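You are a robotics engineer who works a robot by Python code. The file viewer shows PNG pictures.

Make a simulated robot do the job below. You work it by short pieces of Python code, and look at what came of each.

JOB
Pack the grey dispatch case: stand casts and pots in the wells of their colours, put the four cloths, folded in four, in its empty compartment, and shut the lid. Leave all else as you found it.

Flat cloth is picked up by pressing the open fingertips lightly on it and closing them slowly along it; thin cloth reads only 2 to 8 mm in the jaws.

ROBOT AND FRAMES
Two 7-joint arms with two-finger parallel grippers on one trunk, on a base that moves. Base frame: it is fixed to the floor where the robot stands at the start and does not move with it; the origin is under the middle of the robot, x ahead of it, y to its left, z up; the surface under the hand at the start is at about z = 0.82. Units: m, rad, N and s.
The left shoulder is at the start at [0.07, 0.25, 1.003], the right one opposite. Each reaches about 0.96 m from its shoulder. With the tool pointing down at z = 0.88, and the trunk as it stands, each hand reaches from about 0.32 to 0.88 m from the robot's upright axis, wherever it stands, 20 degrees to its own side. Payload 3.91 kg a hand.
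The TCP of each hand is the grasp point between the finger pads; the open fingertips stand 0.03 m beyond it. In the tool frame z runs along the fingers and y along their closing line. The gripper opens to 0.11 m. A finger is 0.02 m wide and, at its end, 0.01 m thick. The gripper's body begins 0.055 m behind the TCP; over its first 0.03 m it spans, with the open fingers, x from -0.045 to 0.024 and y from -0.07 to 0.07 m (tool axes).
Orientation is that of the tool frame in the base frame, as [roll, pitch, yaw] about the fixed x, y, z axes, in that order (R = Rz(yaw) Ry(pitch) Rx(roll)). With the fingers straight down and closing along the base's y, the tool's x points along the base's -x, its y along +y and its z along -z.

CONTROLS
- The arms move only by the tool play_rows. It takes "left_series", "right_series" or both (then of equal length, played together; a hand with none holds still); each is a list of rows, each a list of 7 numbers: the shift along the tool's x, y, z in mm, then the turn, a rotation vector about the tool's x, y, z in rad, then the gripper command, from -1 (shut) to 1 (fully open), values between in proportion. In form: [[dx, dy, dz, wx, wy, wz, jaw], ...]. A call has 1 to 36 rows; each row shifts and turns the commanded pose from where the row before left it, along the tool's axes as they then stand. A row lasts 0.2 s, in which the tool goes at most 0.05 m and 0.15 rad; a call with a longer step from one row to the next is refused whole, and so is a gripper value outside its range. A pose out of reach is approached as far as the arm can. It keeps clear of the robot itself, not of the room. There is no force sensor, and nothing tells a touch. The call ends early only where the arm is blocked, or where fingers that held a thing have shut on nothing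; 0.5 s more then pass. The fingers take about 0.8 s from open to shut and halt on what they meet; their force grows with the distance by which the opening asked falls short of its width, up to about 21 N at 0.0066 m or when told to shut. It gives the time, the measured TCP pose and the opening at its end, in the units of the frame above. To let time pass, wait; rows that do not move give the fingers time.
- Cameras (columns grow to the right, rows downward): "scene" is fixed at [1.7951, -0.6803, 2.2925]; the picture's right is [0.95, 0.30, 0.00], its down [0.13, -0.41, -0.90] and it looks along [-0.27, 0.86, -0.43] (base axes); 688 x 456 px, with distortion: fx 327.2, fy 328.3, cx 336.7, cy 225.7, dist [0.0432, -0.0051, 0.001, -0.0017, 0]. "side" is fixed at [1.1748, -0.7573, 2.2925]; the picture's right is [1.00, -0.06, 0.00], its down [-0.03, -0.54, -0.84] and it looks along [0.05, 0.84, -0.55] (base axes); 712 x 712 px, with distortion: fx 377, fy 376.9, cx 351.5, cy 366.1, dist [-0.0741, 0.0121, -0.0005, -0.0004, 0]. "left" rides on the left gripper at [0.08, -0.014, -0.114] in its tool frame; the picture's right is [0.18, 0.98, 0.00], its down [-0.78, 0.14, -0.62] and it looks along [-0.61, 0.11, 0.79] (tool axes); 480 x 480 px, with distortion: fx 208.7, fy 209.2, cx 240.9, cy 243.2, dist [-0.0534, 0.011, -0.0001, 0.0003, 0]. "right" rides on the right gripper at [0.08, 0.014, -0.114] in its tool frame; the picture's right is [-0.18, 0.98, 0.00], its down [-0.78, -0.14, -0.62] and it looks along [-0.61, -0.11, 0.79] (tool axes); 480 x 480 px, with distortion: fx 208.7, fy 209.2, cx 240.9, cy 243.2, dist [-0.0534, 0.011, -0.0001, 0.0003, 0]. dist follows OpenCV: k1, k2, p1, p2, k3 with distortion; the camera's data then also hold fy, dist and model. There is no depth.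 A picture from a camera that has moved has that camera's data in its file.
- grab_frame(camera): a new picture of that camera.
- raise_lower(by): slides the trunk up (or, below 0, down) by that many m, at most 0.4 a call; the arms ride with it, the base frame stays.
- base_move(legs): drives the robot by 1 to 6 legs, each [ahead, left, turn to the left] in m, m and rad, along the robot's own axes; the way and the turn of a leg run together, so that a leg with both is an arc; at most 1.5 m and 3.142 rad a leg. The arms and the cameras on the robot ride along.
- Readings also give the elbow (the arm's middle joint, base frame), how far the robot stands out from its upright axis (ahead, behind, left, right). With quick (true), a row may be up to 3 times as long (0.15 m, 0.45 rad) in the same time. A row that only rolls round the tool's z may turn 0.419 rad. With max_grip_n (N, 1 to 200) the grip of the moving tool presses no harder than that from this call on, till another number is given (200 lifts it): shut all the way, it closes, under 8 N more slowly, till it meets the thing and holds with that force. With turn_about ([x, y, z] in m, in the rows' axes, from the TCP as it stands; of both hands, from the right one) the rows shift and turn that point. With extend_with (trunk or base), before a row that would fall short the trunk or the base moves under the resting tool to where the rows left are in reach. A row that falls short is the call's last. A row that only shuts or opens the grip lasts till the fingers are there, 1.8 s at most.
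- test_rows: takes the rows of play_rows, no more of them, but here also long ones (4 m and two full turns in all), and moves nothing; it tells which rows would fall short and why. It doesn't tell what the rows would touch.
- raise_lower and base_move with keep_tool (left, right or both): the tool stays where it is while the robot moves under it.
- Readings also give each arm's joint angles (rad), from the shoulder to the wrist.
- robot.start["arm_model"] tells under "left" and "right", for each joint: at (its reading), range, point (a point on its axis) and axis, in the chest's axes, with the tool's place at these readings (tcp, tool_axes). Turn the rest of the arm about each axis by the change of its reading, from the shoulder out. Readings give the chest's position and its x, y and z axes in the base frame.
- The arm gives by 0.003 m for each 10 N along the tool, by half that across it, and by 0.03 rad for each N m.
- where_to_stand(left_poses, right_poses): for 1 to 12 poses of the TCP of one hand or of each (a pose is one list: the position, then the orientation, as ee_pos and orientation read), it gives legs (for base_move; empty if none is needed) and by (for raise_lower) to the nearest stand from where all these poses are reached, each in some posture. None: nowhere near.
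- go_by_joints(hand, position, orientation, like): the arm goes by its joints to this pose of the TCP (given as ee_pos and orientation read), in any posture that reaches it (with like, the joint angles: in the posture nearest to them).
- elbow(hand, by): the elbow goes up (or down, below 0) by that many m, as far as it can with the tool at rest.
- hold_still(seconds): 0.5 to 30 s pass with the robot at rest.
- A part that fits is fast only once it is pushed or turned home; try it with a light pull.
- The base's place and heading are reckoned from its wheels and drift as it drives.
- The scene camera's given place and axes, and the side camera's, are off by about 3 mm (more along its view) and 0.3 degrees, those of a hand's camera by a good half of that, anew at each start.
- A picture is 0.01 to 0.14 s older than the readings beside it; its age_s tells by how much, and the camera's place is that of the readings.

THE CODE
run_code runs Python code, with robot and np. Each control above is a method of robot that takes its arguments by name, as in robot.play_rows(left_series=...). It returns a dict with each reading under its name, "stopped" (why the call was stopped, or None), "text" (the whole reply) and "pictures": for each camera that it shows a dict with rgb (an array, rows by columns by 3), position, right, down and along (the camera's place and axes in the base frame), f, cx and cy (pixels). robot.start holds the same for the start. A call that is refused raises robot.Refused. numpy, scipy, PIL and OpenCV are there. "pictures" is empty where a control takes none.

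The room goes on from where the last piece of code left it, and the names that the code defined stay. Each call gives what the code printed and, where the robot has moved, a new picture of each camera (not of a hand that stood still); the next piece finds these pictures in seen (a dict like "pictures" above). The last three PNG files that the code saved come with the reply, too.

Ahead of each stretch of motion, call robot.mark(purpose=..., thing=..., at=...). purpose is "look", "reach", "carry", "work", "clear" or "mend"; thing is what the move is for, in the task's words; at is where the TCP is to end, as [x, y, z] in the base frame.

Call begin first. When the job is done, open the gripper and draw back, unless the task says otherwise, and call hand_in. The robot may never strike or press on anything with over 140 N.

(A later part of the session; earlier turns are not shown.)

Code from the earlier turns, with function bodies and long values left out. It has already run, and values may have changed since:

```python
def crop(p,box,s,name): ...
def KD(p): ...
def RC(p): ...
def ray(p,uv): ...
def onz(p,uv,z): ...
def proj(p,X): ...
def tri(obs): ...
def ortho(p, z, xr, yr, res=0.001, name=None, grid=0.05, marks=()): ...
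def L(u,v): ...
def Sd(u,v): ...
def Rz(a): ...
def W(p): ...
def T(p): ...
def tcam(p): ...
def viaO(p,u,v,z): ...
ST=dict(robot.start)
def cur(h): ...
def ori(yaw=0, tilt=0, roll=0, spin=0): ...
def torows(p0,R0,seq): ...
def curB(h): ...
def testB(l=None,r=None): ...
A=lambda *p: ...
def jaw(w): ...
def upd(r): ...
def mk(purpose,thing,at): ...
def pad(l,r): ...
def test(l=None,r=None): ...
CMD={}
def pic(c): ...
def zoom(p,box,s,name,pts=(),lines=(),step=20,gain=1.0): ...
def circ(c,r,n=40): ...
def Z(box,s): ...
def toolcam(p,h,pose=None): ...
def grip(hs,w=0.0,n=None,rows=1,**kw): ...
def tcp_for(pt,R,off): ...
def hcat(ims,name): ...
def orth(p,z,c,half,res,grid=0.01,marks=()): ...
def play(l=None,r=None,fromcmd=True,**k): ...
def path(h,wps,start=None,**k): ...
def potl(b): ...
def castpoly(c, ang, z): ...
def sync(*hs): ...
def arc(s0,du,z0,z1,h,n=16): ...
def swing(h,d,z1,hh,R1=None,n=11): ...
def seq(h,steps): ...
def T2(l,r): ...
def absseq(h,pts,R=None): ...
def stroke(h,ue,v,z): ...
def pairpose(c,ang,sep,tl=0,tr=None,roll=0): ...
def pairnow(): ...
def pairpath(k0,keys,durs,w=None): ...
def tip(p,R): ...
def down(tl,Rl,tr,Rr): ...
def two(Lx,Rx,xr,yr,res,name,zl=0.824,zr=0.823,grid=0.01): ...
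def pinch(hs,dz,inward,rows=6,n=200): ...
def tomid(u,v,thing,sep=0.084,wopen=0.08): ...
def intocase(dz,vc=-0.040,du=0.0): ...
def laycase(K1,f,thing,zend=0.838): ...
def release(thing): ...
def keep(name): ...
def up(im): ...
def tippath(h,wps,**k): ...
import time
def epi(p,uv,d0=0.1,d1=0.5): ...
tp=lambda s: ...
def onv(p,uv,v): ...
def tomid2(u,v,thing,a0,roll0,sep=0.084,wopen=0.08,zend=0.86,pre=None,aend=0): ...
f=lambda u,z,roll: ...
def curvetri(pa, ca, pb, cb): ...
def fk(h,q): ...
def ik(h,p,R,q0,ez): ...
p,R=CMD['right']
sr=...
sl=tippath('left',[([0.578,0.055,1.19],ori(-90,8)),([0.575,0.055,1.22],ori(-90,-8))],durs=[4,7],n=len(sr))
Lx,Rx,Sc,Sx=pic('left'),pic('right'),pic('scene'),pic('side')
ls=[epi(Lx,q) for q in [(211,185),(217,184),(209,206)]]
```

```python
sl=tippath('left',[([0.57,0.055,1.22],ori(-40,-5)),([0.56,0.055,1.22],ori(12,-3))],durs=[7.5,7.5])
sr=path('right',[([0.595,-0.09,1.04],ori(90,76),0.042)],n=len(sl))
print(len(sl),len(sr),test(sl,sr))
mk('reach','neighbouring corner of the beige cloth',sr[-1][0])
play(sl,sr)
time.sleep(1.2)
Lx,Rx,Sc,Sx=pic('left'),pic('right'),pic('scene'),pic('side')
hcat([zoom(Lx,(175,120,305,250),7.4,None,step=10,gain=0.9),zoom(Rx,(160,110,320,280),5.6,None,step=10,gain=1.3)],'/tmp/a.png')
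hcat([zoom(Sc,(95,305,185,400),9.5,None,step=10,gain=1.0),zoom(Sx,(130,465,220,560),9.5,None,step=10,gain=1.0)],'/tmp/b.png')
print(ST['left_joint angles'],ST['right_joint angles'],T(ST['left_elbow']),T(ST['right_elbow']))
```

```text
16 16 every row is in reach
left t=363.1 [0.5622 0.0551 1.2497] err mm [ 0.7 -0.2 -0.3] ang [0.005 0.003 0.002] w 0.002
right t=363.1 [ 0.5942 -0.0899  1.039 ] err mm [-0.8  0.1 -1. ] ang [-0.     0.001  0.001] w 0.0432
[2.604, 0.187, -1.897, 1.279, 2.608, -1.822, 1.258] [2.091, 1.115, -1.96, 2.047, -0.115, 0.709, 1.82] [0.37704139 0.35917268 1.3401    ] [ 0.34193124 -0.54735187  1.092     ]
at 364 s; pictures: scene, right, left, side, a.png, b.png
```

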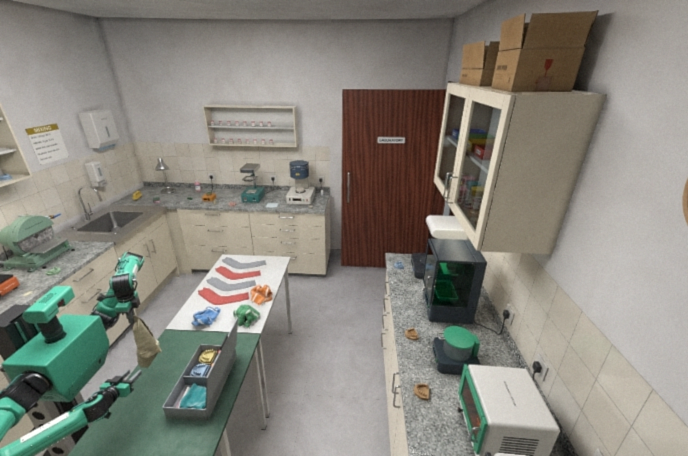

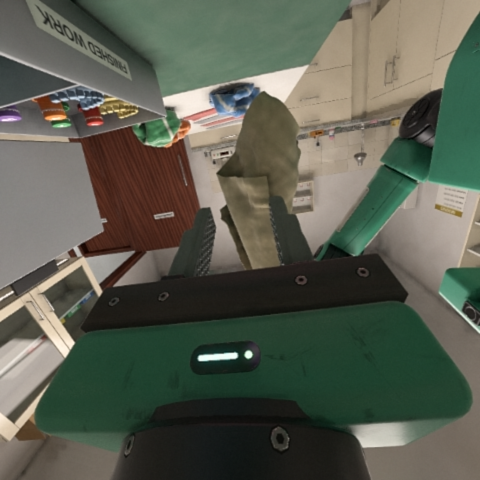

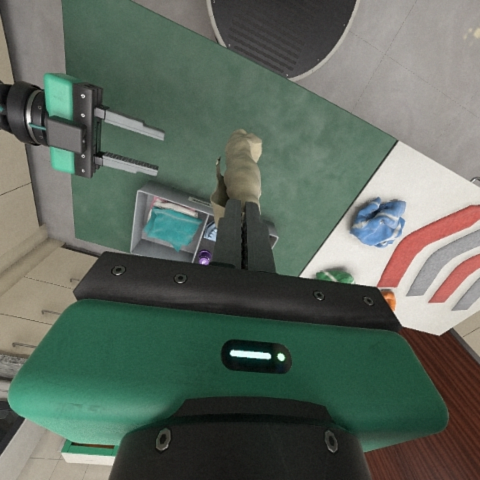

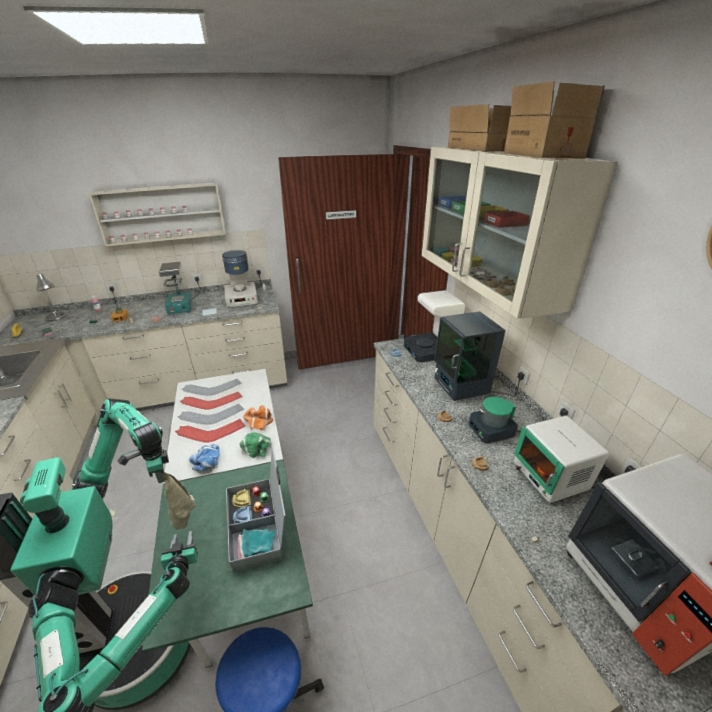

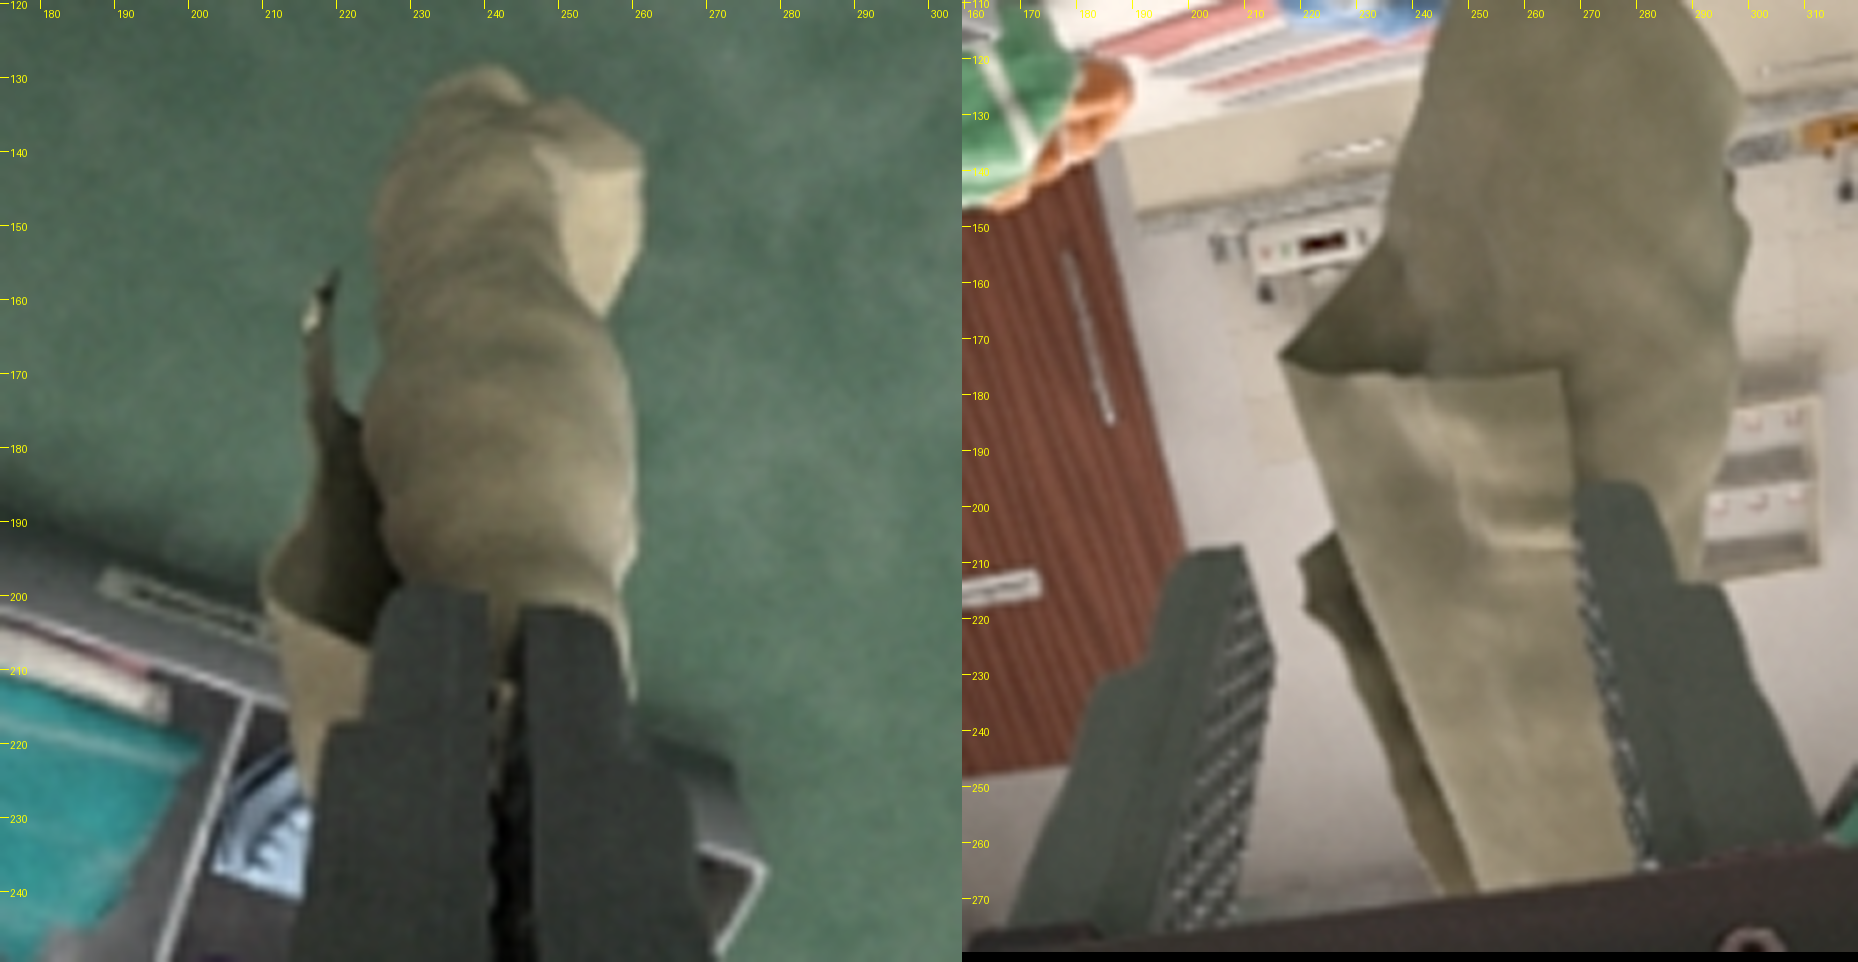

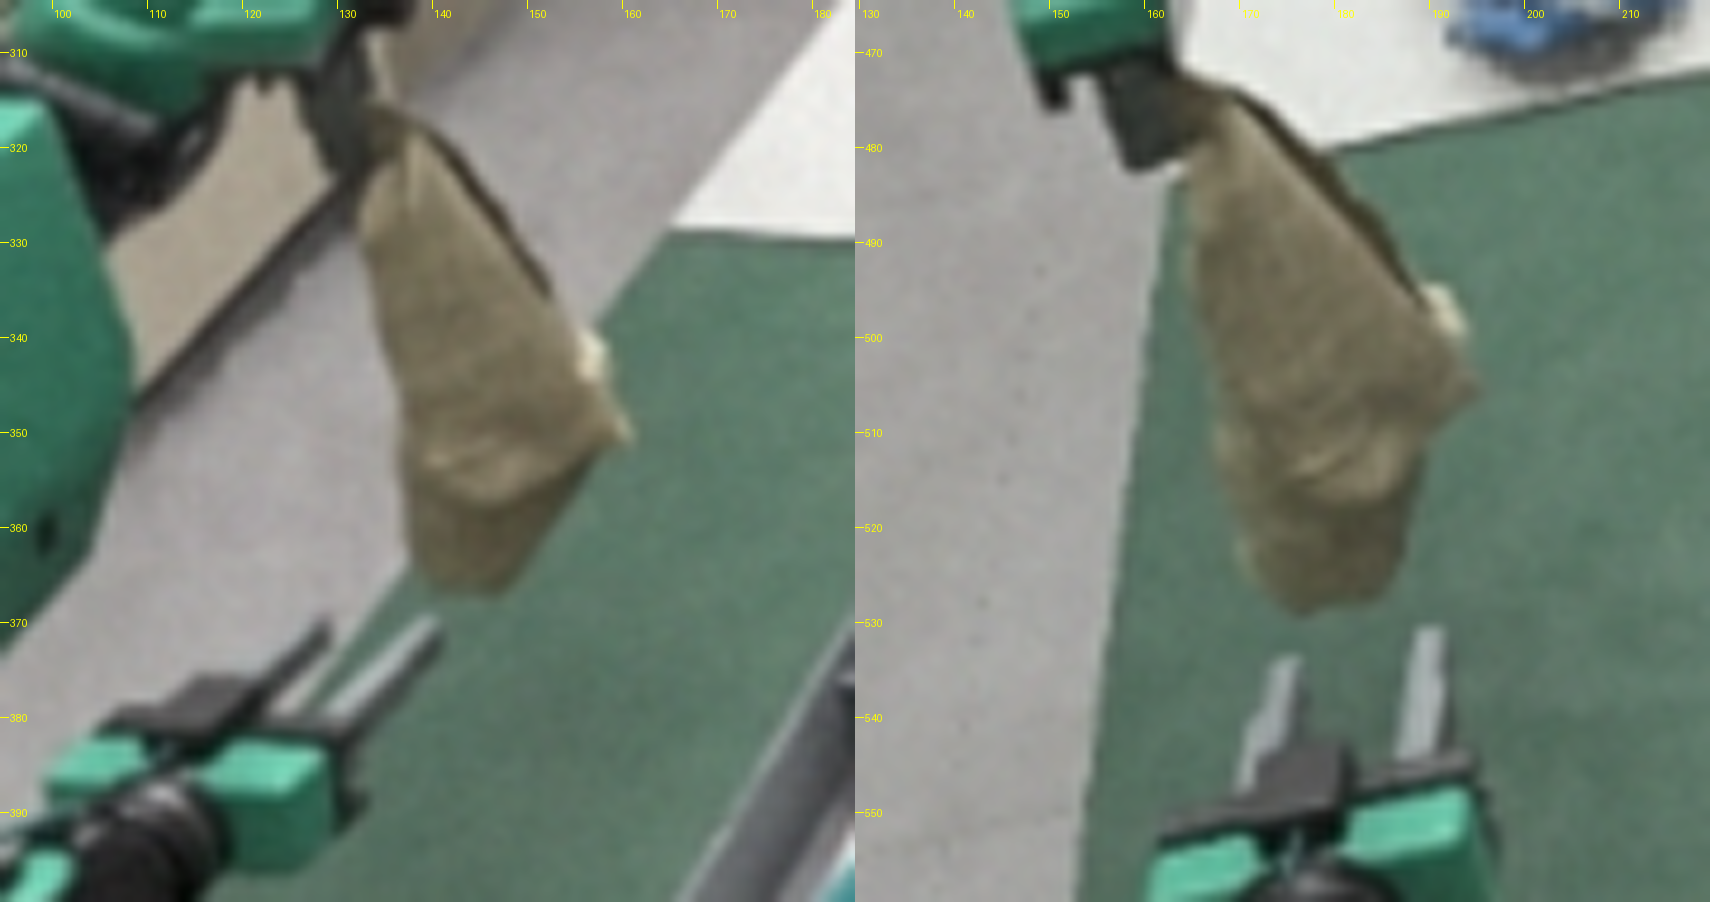

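```python
D,res=tri([(Rx,(266.5,175.5)),(Lx,(220,156))]); print(D,res)
print('fold',tri([(Rx,(216,173)),(Sc,(161,351)),(Sx,(195.5,506))]))
print(curvetri(Lx,[(220,156),(216,163),(316-100,172),(217,182),(216,190),(210,199)],Rx,[(266.5,175.5),(250,177),(235,176),(222,176),(216,173)]))
print(curvetri(Lx,[(220,156),(216,163),(316-100,172),(217,182),(216,190),(210,199),(213,215)],Rx,[(266.5,175.5),(269,195),(272,215),(278,250),(281,265)]))
print(cur('left'))
```

```text
[0.56976708 0.02657606 1.01949212] [array([-3.3,  1.4]), array([ 0.8, -2.6])]
fold (array([0.63103287, 0.07948841, 1.01044995]), [array([-0. ,  0.5]), array([-0.1,  1.5]), array([-0.5, -1.5])])
(220, 156) [259.2 176.2] [0.5741 0.0267 1.018 ] 0.09
(216, 163) [247.2 176.8] [0.5875 0.0243 1.0161] 0.05
(216, 172) [234.3 176. ] [0.6021 0.029  1.0132] 0.03
(217, 182) [220.5 175.2] [0.6188 0.0362 1.0102] 0.01
(216, 190) [216. 173.] [0.6287 0.0401 1.0088] 4.84
(210, 199) [216. 173.] [0.6369 0.0369 1.0127] 14.47
[array([0.57414478, 0.02670679, 1.01798308]), array([0.58745178, 0.02428193, 1.01609763]), array([0.60208842, 0.02900992, 1.0132342 ]), array([0.61878648, 0.03620241, 1.01021947]), array([0.62868136, 0.04007852, 1.00881448]), array([0.63691594, 0.03686948, 1.01270476])]
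(220, 156) [270.9 208. ] [0.5654 0.0264 1.0566] 0.02
(216, 163) [277.4 246.3] [0.5633 0.0242 1.107 ] 0.04
(216, 172) [281. 265.] [0.5626 0.0273 1.1376] 1.84
(217, 182) [281. 265.] [0.5664 0.0323 1.1425] 7.12
(216, 190) [281. 265.] [0.5698 0.0347 1.1459] 11.82
(210, 199) [281. 265.] [0.5748 0.0329 1.1483] 18.59
(213, 215) [281. 265.] [0.5792 0.0427 1.159 ] 26.17
[array([0.56540286, 0.02639029, 1.05659167]), array([0.5633097 , 0.0241678 , 1.10704146]), array([0.56262203, 0.02734382, 1.13763691]), array([0.56637562, 0.03230437, 1.14245657]), array([0.56978004, 0.03466337, 1.14588866]), array([0.57482768, 0.03290057, 1.14833061]), array([0.57924031, 0.04274269, 1.1590142 ])]
(array([0.56221542, 0.05514985, 1.2497    ]), array([[-0.97627253, -0.20971889, -0.05394374],
       [-0.20971117,  0.97774577, -0.00586735],
       [ 0.05397376,  0.00558447, -0.99852674]]))
at 364 s; pictures: none, as the robot has not moved
```

```python
sl=tippath('left',[([0.565,0.04,1.22],ori(76,-3))],durs=[10])
sr=path('right',[([0.597,-0.055,1.04],ori(90,78),0.036)],n=len(sl))
print(len(sl),len(sr),test(sl,sr))
mk('reach','neighbouring corner of the beige cloth',sr[-1][0])
play(sl,sr)
time.sleep(1.2)
Lx,Rx,Sc,Sx=pic('left'),pic('right'),pic('scene'),pic('side')
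hcat([zoom(Lx,(175,120,305,250),7.4,None,step=10,gain=0.9),zoom(Rx,(160,110,320,280),5.6,None,step=10,gain=1.3)],'/tmp/a.png')
print(ST['left_joint angles'],ST['right_joint angles'],T(ST['left_elbow']),T(ST['right_elbow']))
```

```text
11 11 every row is in reach
left t=366.3 [0.5661 0.041  1.2493] err mm [ 0.7 -0.5 -0.7] ang [0.004 0.004 0.006] w 0.002
right t=366.3 [ 0.5957 -0.0549  1.0391] err mm [-1.3  0.1 -0.9] ang [-0.    -0.001  0.   ] w 0.0372
[2.594, 0.18, -1.871, 1.278, 2.585, -1.773, 2.396] [2.039, 1.047, -1.916, 2.059, -0.065, 0.616, 1.784] [0.38024578 0.3561707  1.338     ] [ 0.36770866 -0.53403367  1.094     ]
at 367 s; pictures: scene, right, left, side, a.png
```

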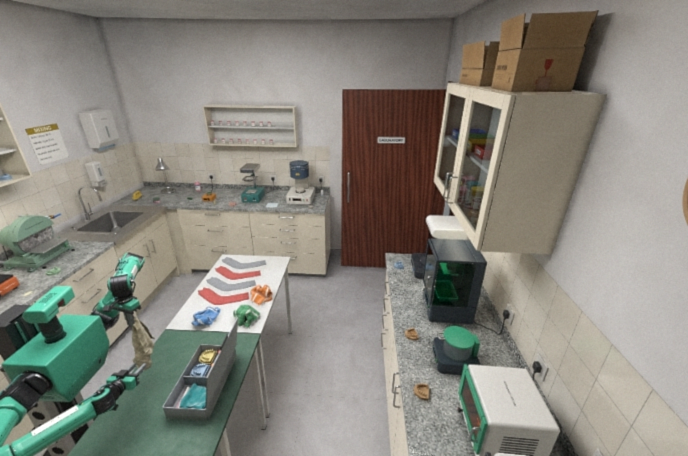

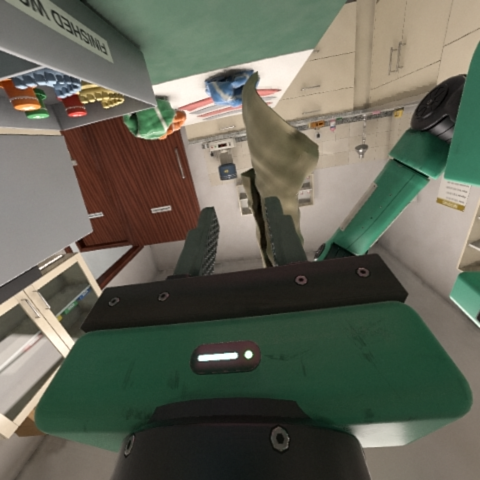

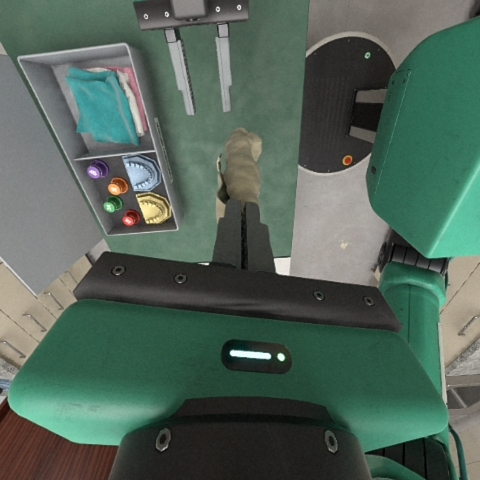

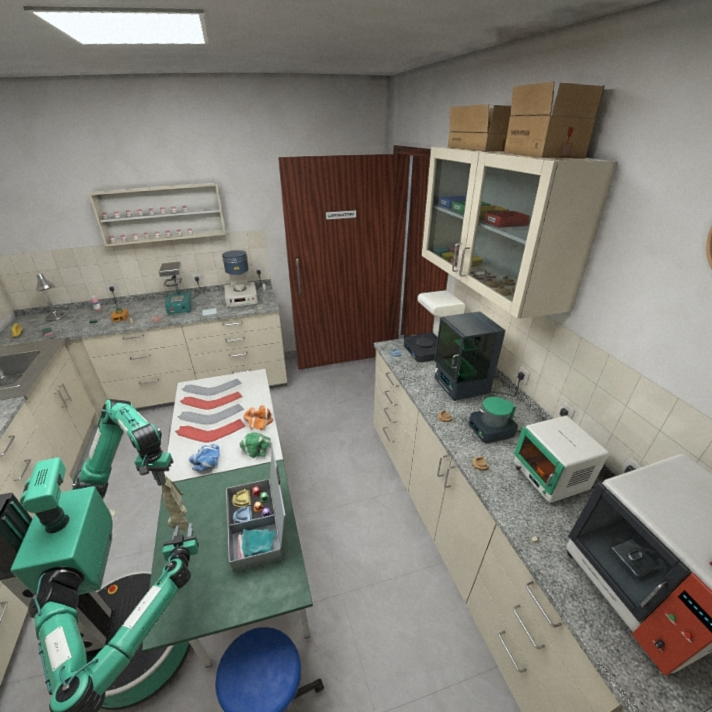

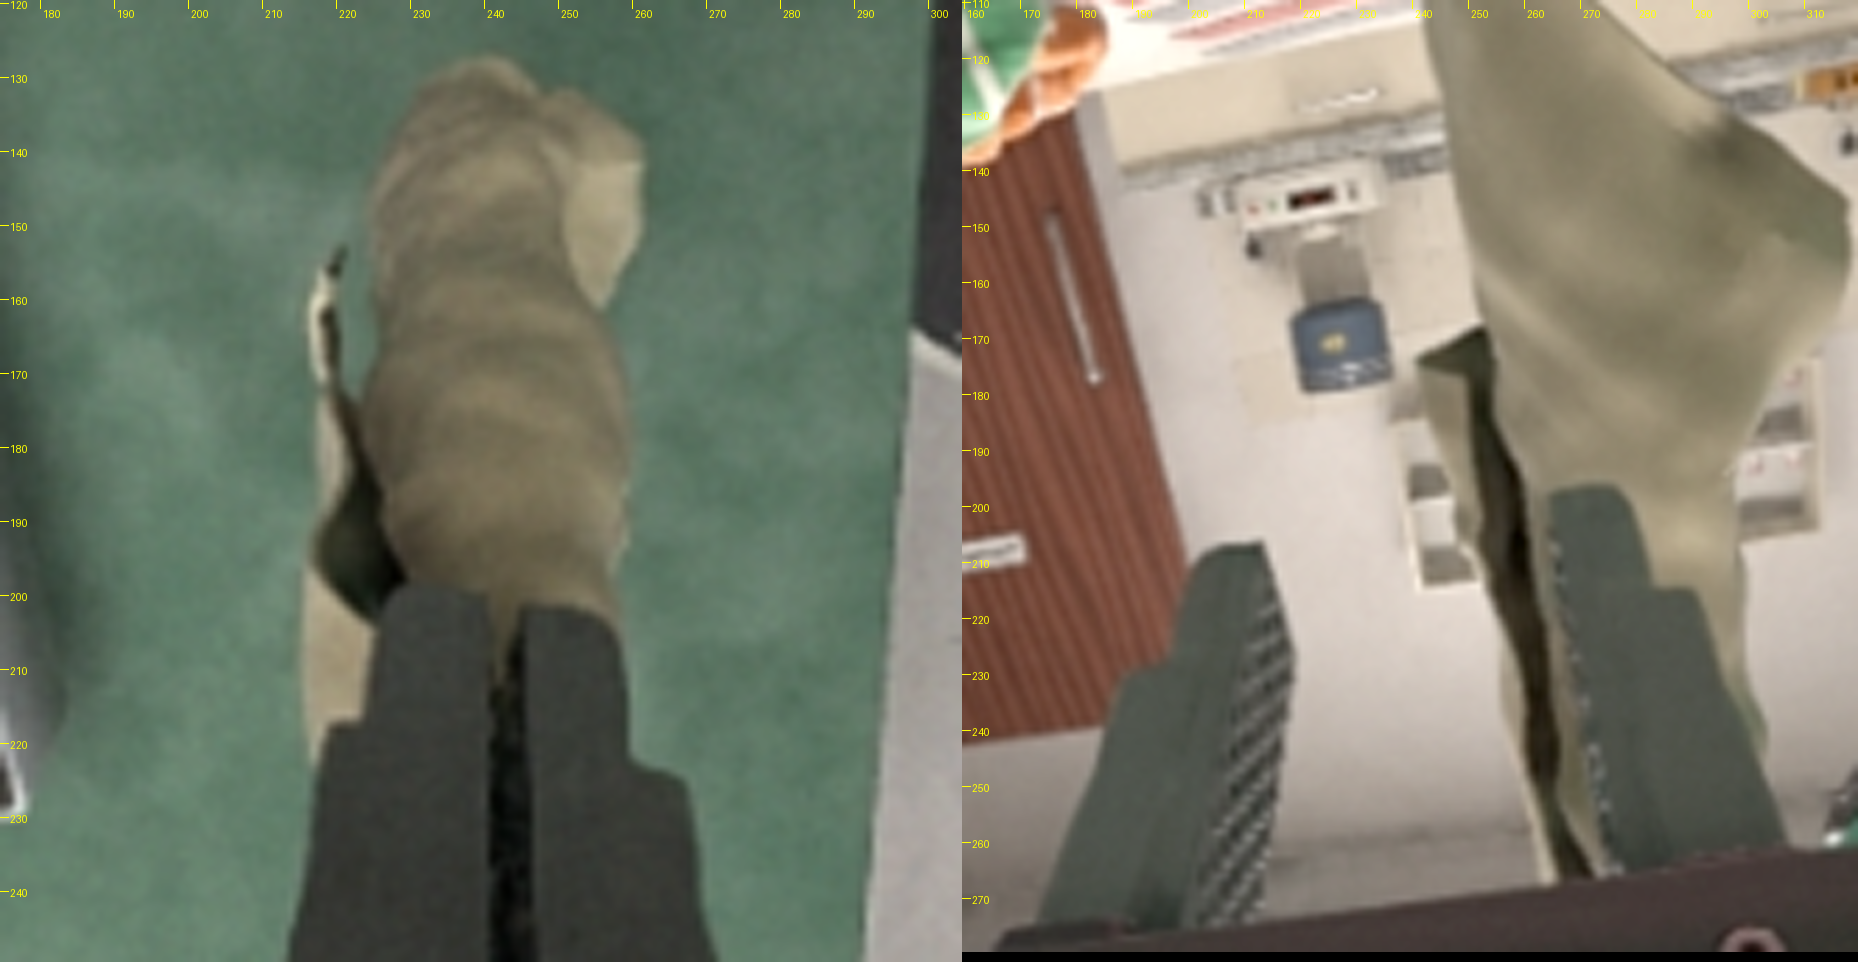

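```python
p,R=cur('right'); w=ST['right_gripper_width']
def fing(p,R,w,s,x=-0.01): return [p+R@[x,s*(w/2),0.0],p+R@[x,s*(w/2),0.03],p+R@[x,s*(w/2+0.01),0.03],p+R@[x,s*(w/2+0.01),0.0]]
ims=[]
for off in ([0,0,0],[0.005,0.007,0.0]):
    ims.append(zoom(Lx,(170,70,270,190),8,None,step=10,lines=[np.array(fing(p,R,w,s))+off for s in (1,-1)]))
hcat(ims,'/tmp/a.png')
L2=dict(Lx); L2['position']=Lx['position']-[0.005,0.007,0]
print(tri([(L2,(220.5,153)),(Rx,(250,177))]))
```

```text
(array([0.58783002, 0.02882155, 1.01684442]), [array([ 1.5, -0.1]), array([-2.3,  0.6])])
at 367 s; pictures: a.png
```

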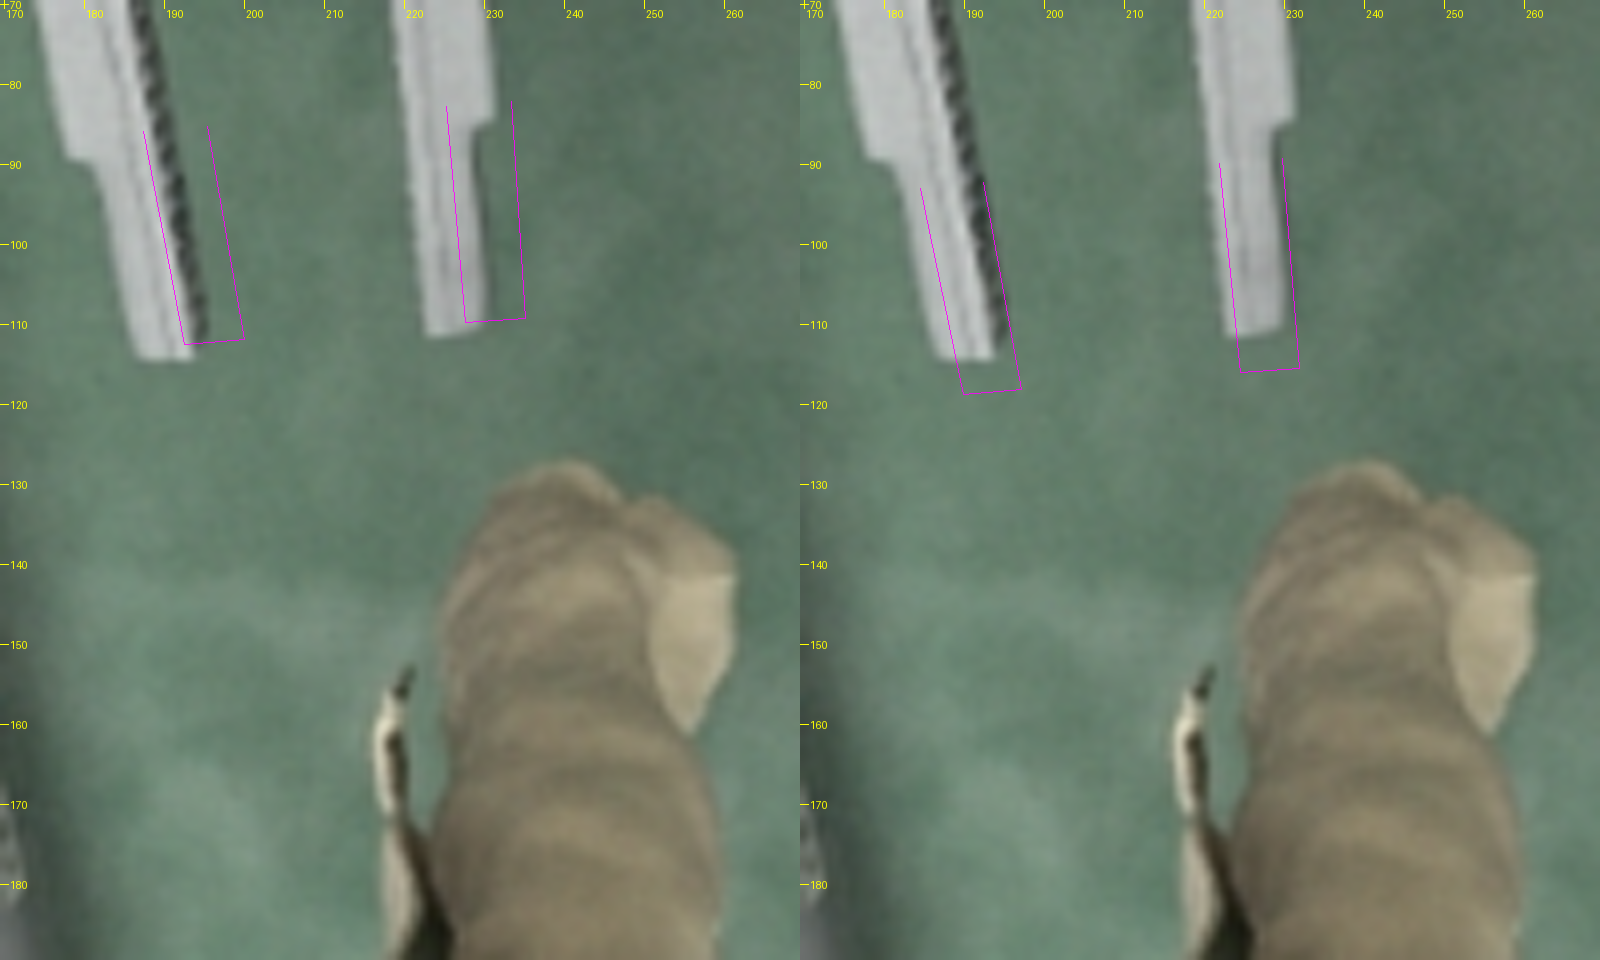

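```python
L2=dict(Lx); L2['position']=Lx['position']-[0.007,0.002,0]
print('D',tri([(L2,(220.5,153)),(Rx,(250,177))]))
for q in [(250.5,190),(251,200),(253,212),(257,228)]:
    X=onv(Rx,q,0.035); print(q,X.round(4),proj(L2,X).round(1))
for q in [(255,180),(258,192),(261,205),(264,225)]:
    X=onv(Rx,q,0.035); print('body',q,X.round(4),proj(L2,X).round(1))
```

```text
D (array([0.5868507 , 0.03367794, 1.01747564]), [array([ 0.8, -0. ]), array([-1.2,  0.3])])
(250.5, 190) [0.5872 0.035  1.0306] [220.6 155.7]
(251, 200) [0.5883 0.035  1.041 ] [219.4 157.4]
(253, 212) [0.5882 0.035  1.0544] [218.8 159.6]
(257, 228) [0.5865 0.035  1.0735] [219. 163.]
body (255, 180) [0.5811 0.035  1.0213] [224.9 154.1]
body (258, 192) [0.5798 0.035  1.0339] [225.3 155.9]
body (261, 205) [0.5786 0.035  1.0481] [225.6 158.1]
body (264, 225) [0.5784 0.035  1.0712] [225.  162.1]
at 367 s; pictures: none, as the robot has not moved
```

```python
R_=ori(112,80); w_=0.03
padp=lambda x:np.array(x,float)-w_/2*R_[:,1]
sr=tippath('right',[(padp([0.592,0.012,1.049]),R_,w_),(padp([0.586,0.032,1.048]),R_,w_,0.012),(padp([0.584,0.046,1.047]),R_,w_,0.008)],v=0.02)
print(len(sr),test(None,sr))
mk('reach','neighbouring corner of the beige cloth',sr[-1][0])
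play(None,sr)
time.sleep(0.5)
Lx,Rx=pic('left'),pic('right')
hcat([zoom(Lx,(165,110,295,240),7.4,None,step=10,gain=0.9),zoom(Rx,(170,130,320,280),6.4,None,step=10,gain=1.3)],'/tmp/a.png')
```

```text
9 every row is in reach
right t=369.0 [0.6083 0.0244 1.0512] err mm [-0.7  0.2 -1. ] ang [ 0.005 -0.003 -0.   ] w 0.0302
at 369 s; pictures: scene, right, side, a.png
```

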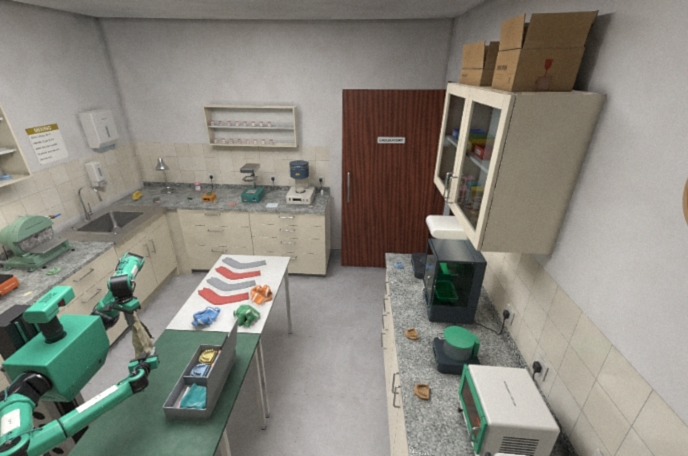

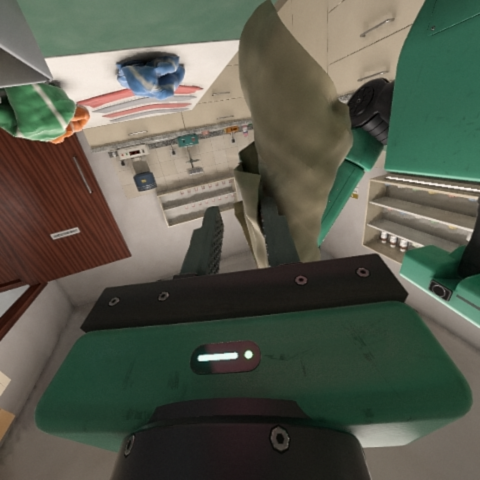

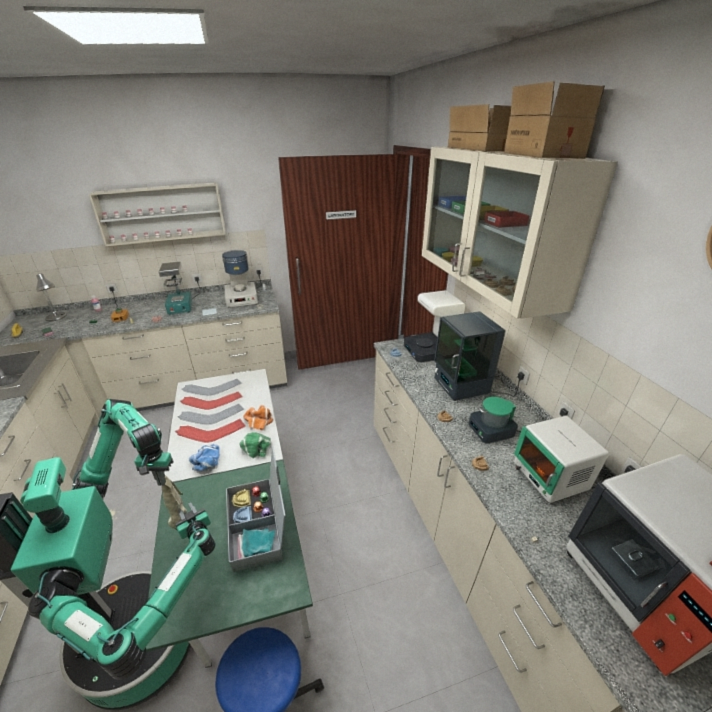

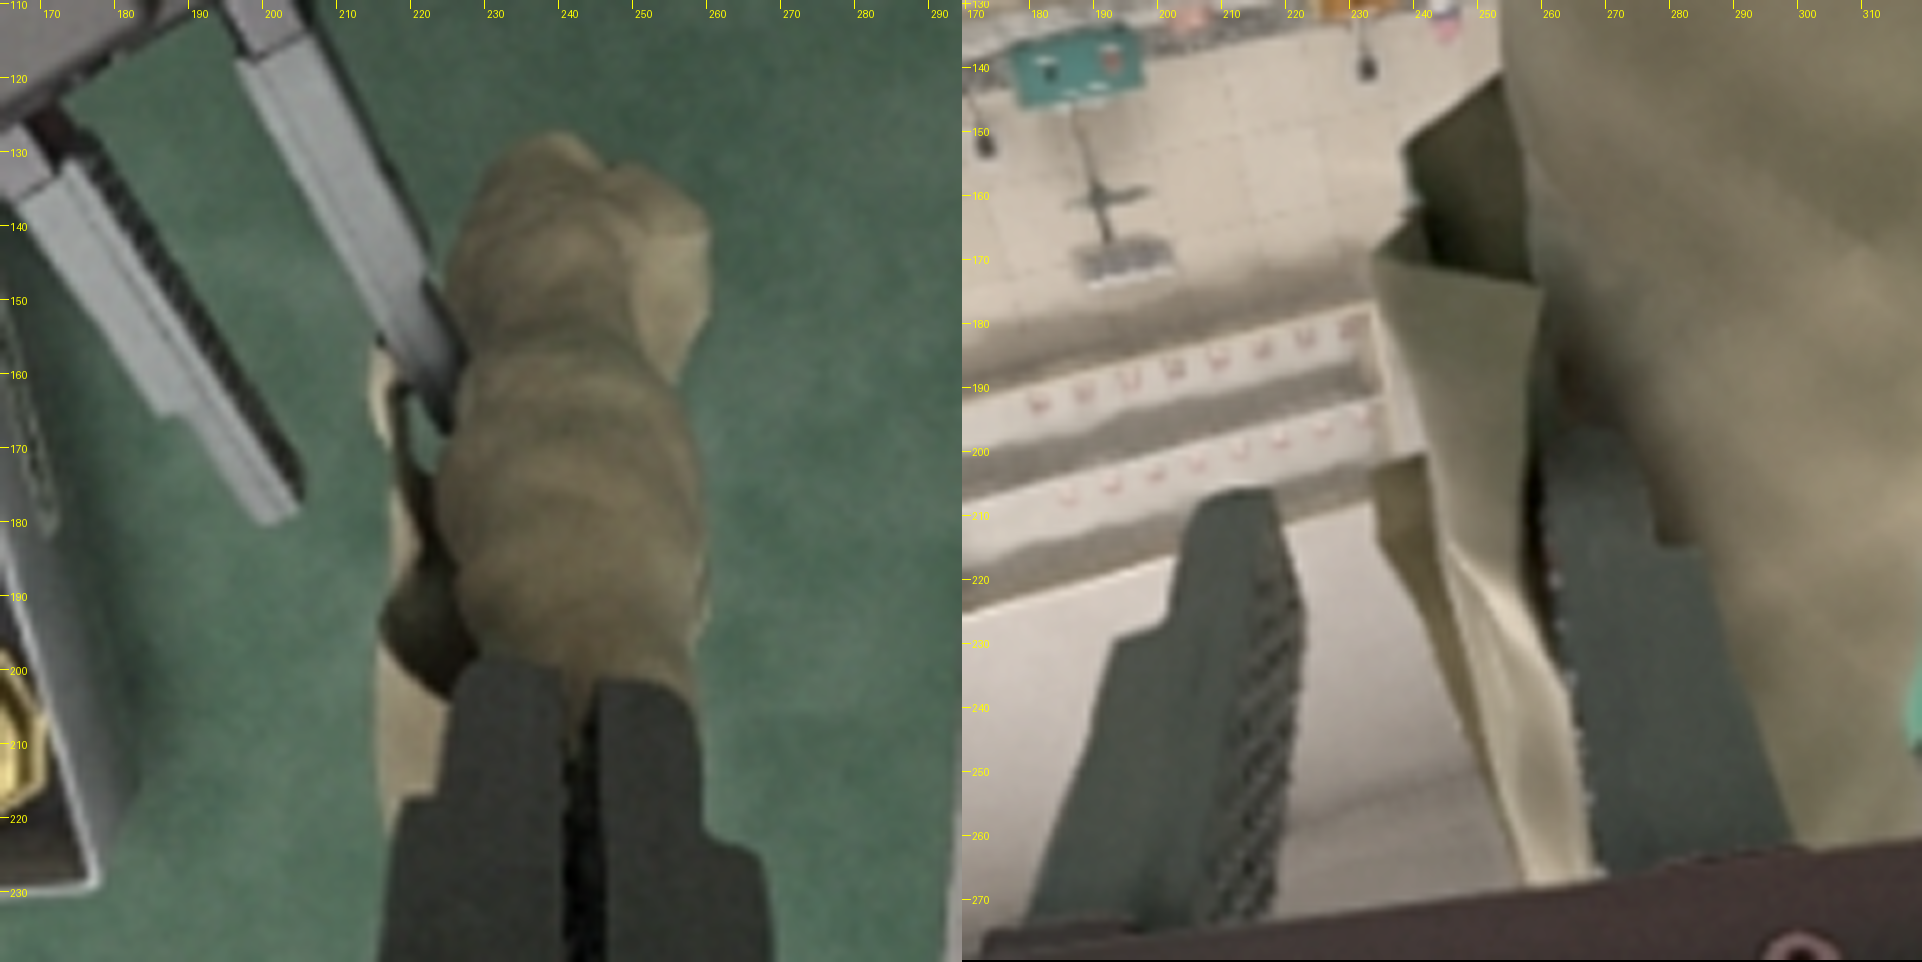

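```python
sr=tippath('right',[(padp([0.585,0.051,1.037]),R_,w_),(padp([0.586,0.055,1.031]),R_,w_)],v=0.008)
p=sr[-1][0]; sr+= [(p+0.004*R_[:,1],R_,0.016),(p+0.008*R_[:,1],R_,0.0),(p+0.008*R_[:,1],R_,0.0)]
play(None,sr,check=False,max_grip_n=200)
assert 0.0008<ST['right_gripper_width']<0.0028, ST['right_gripper_width']
sr=tippath('right',[([0.635,0.04,1.075],ori(140,45)),([0.675,0.04,1.12],ori(180,0))],durs=[8,9])
sl=tippath('left',[([0.53,0.042,1.19],ori(40,0)),([0.478,0.045,1.12],ori(0,0))],durs=[8,9],n=len(sr))
print(len(sl),len(sr),np.linalg.norm(tp(sl)-tp(sr),axis=1).round(3),test(sl,sr))
mk('work','beige cloth: spread its edge between both hands',sr[-1][0])
play(sl,sr)
time.sleep(0.8)
Lx,Rx,Sc,Sx=pic('left'),pic('right'),pic('scene'),pic('side')
hcat([zoom(Lx,(120,60,360,300),4,None,step=20,gain=1.0),zoom(Rx,(120,60,360,300),4,None,step=20,gain=1.0)],'/tmp/a.png')
hcat([zoom(Sc,(85,300,205,420),7.5,None,step=10,gain=1.1),zoom(Sx,(115,465,235,585),7.5,None,step=10,gain=1.1)],'/tmp/b.png')
print(ST['left_joint angles'],ST['right_joint angles'],T(ST['left_elbow']),T(ST['right_elbow']))
```

```text
right t=370.4 [0.6024 0.0296 1.0351] err mm [-1.2 -0.6 -1.1] ang [ 0.006 -0.001 -0.001] w 0.002
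18 18 [0.196 0.191 0.185 0.179 0.173 0.168 0.165 0.162 0.161 0.16  0.161 0.163
 0.168 0.174 0.182 0.189 0.194 0.197] every row is in reach
left t=375.7 [0.4784 0.0445 1.1499] err mm [ 0.4 -0.5 -0.1] ang [0.004 0.004 0.005] w 0.002
right t=375.7 [0.6735 0.0397 1.1495] err mm [-1.5 -0.3 -0.5] ang [-0.002 -0.002 -0.003] w 0.002
[2.393, 0.312, -1.552, 1.749, 2.395, -1.686, 1.494] [2.33, 0.206, -1.841, 1.253, -0.846, 1.726, 1.007] [0.43019606 0.40730376 1.2861    ] [ 0.46135556 -0.25918775  1.271     ]
at 376 s; pictures: scene, right, left, side, a.png, b.png
```

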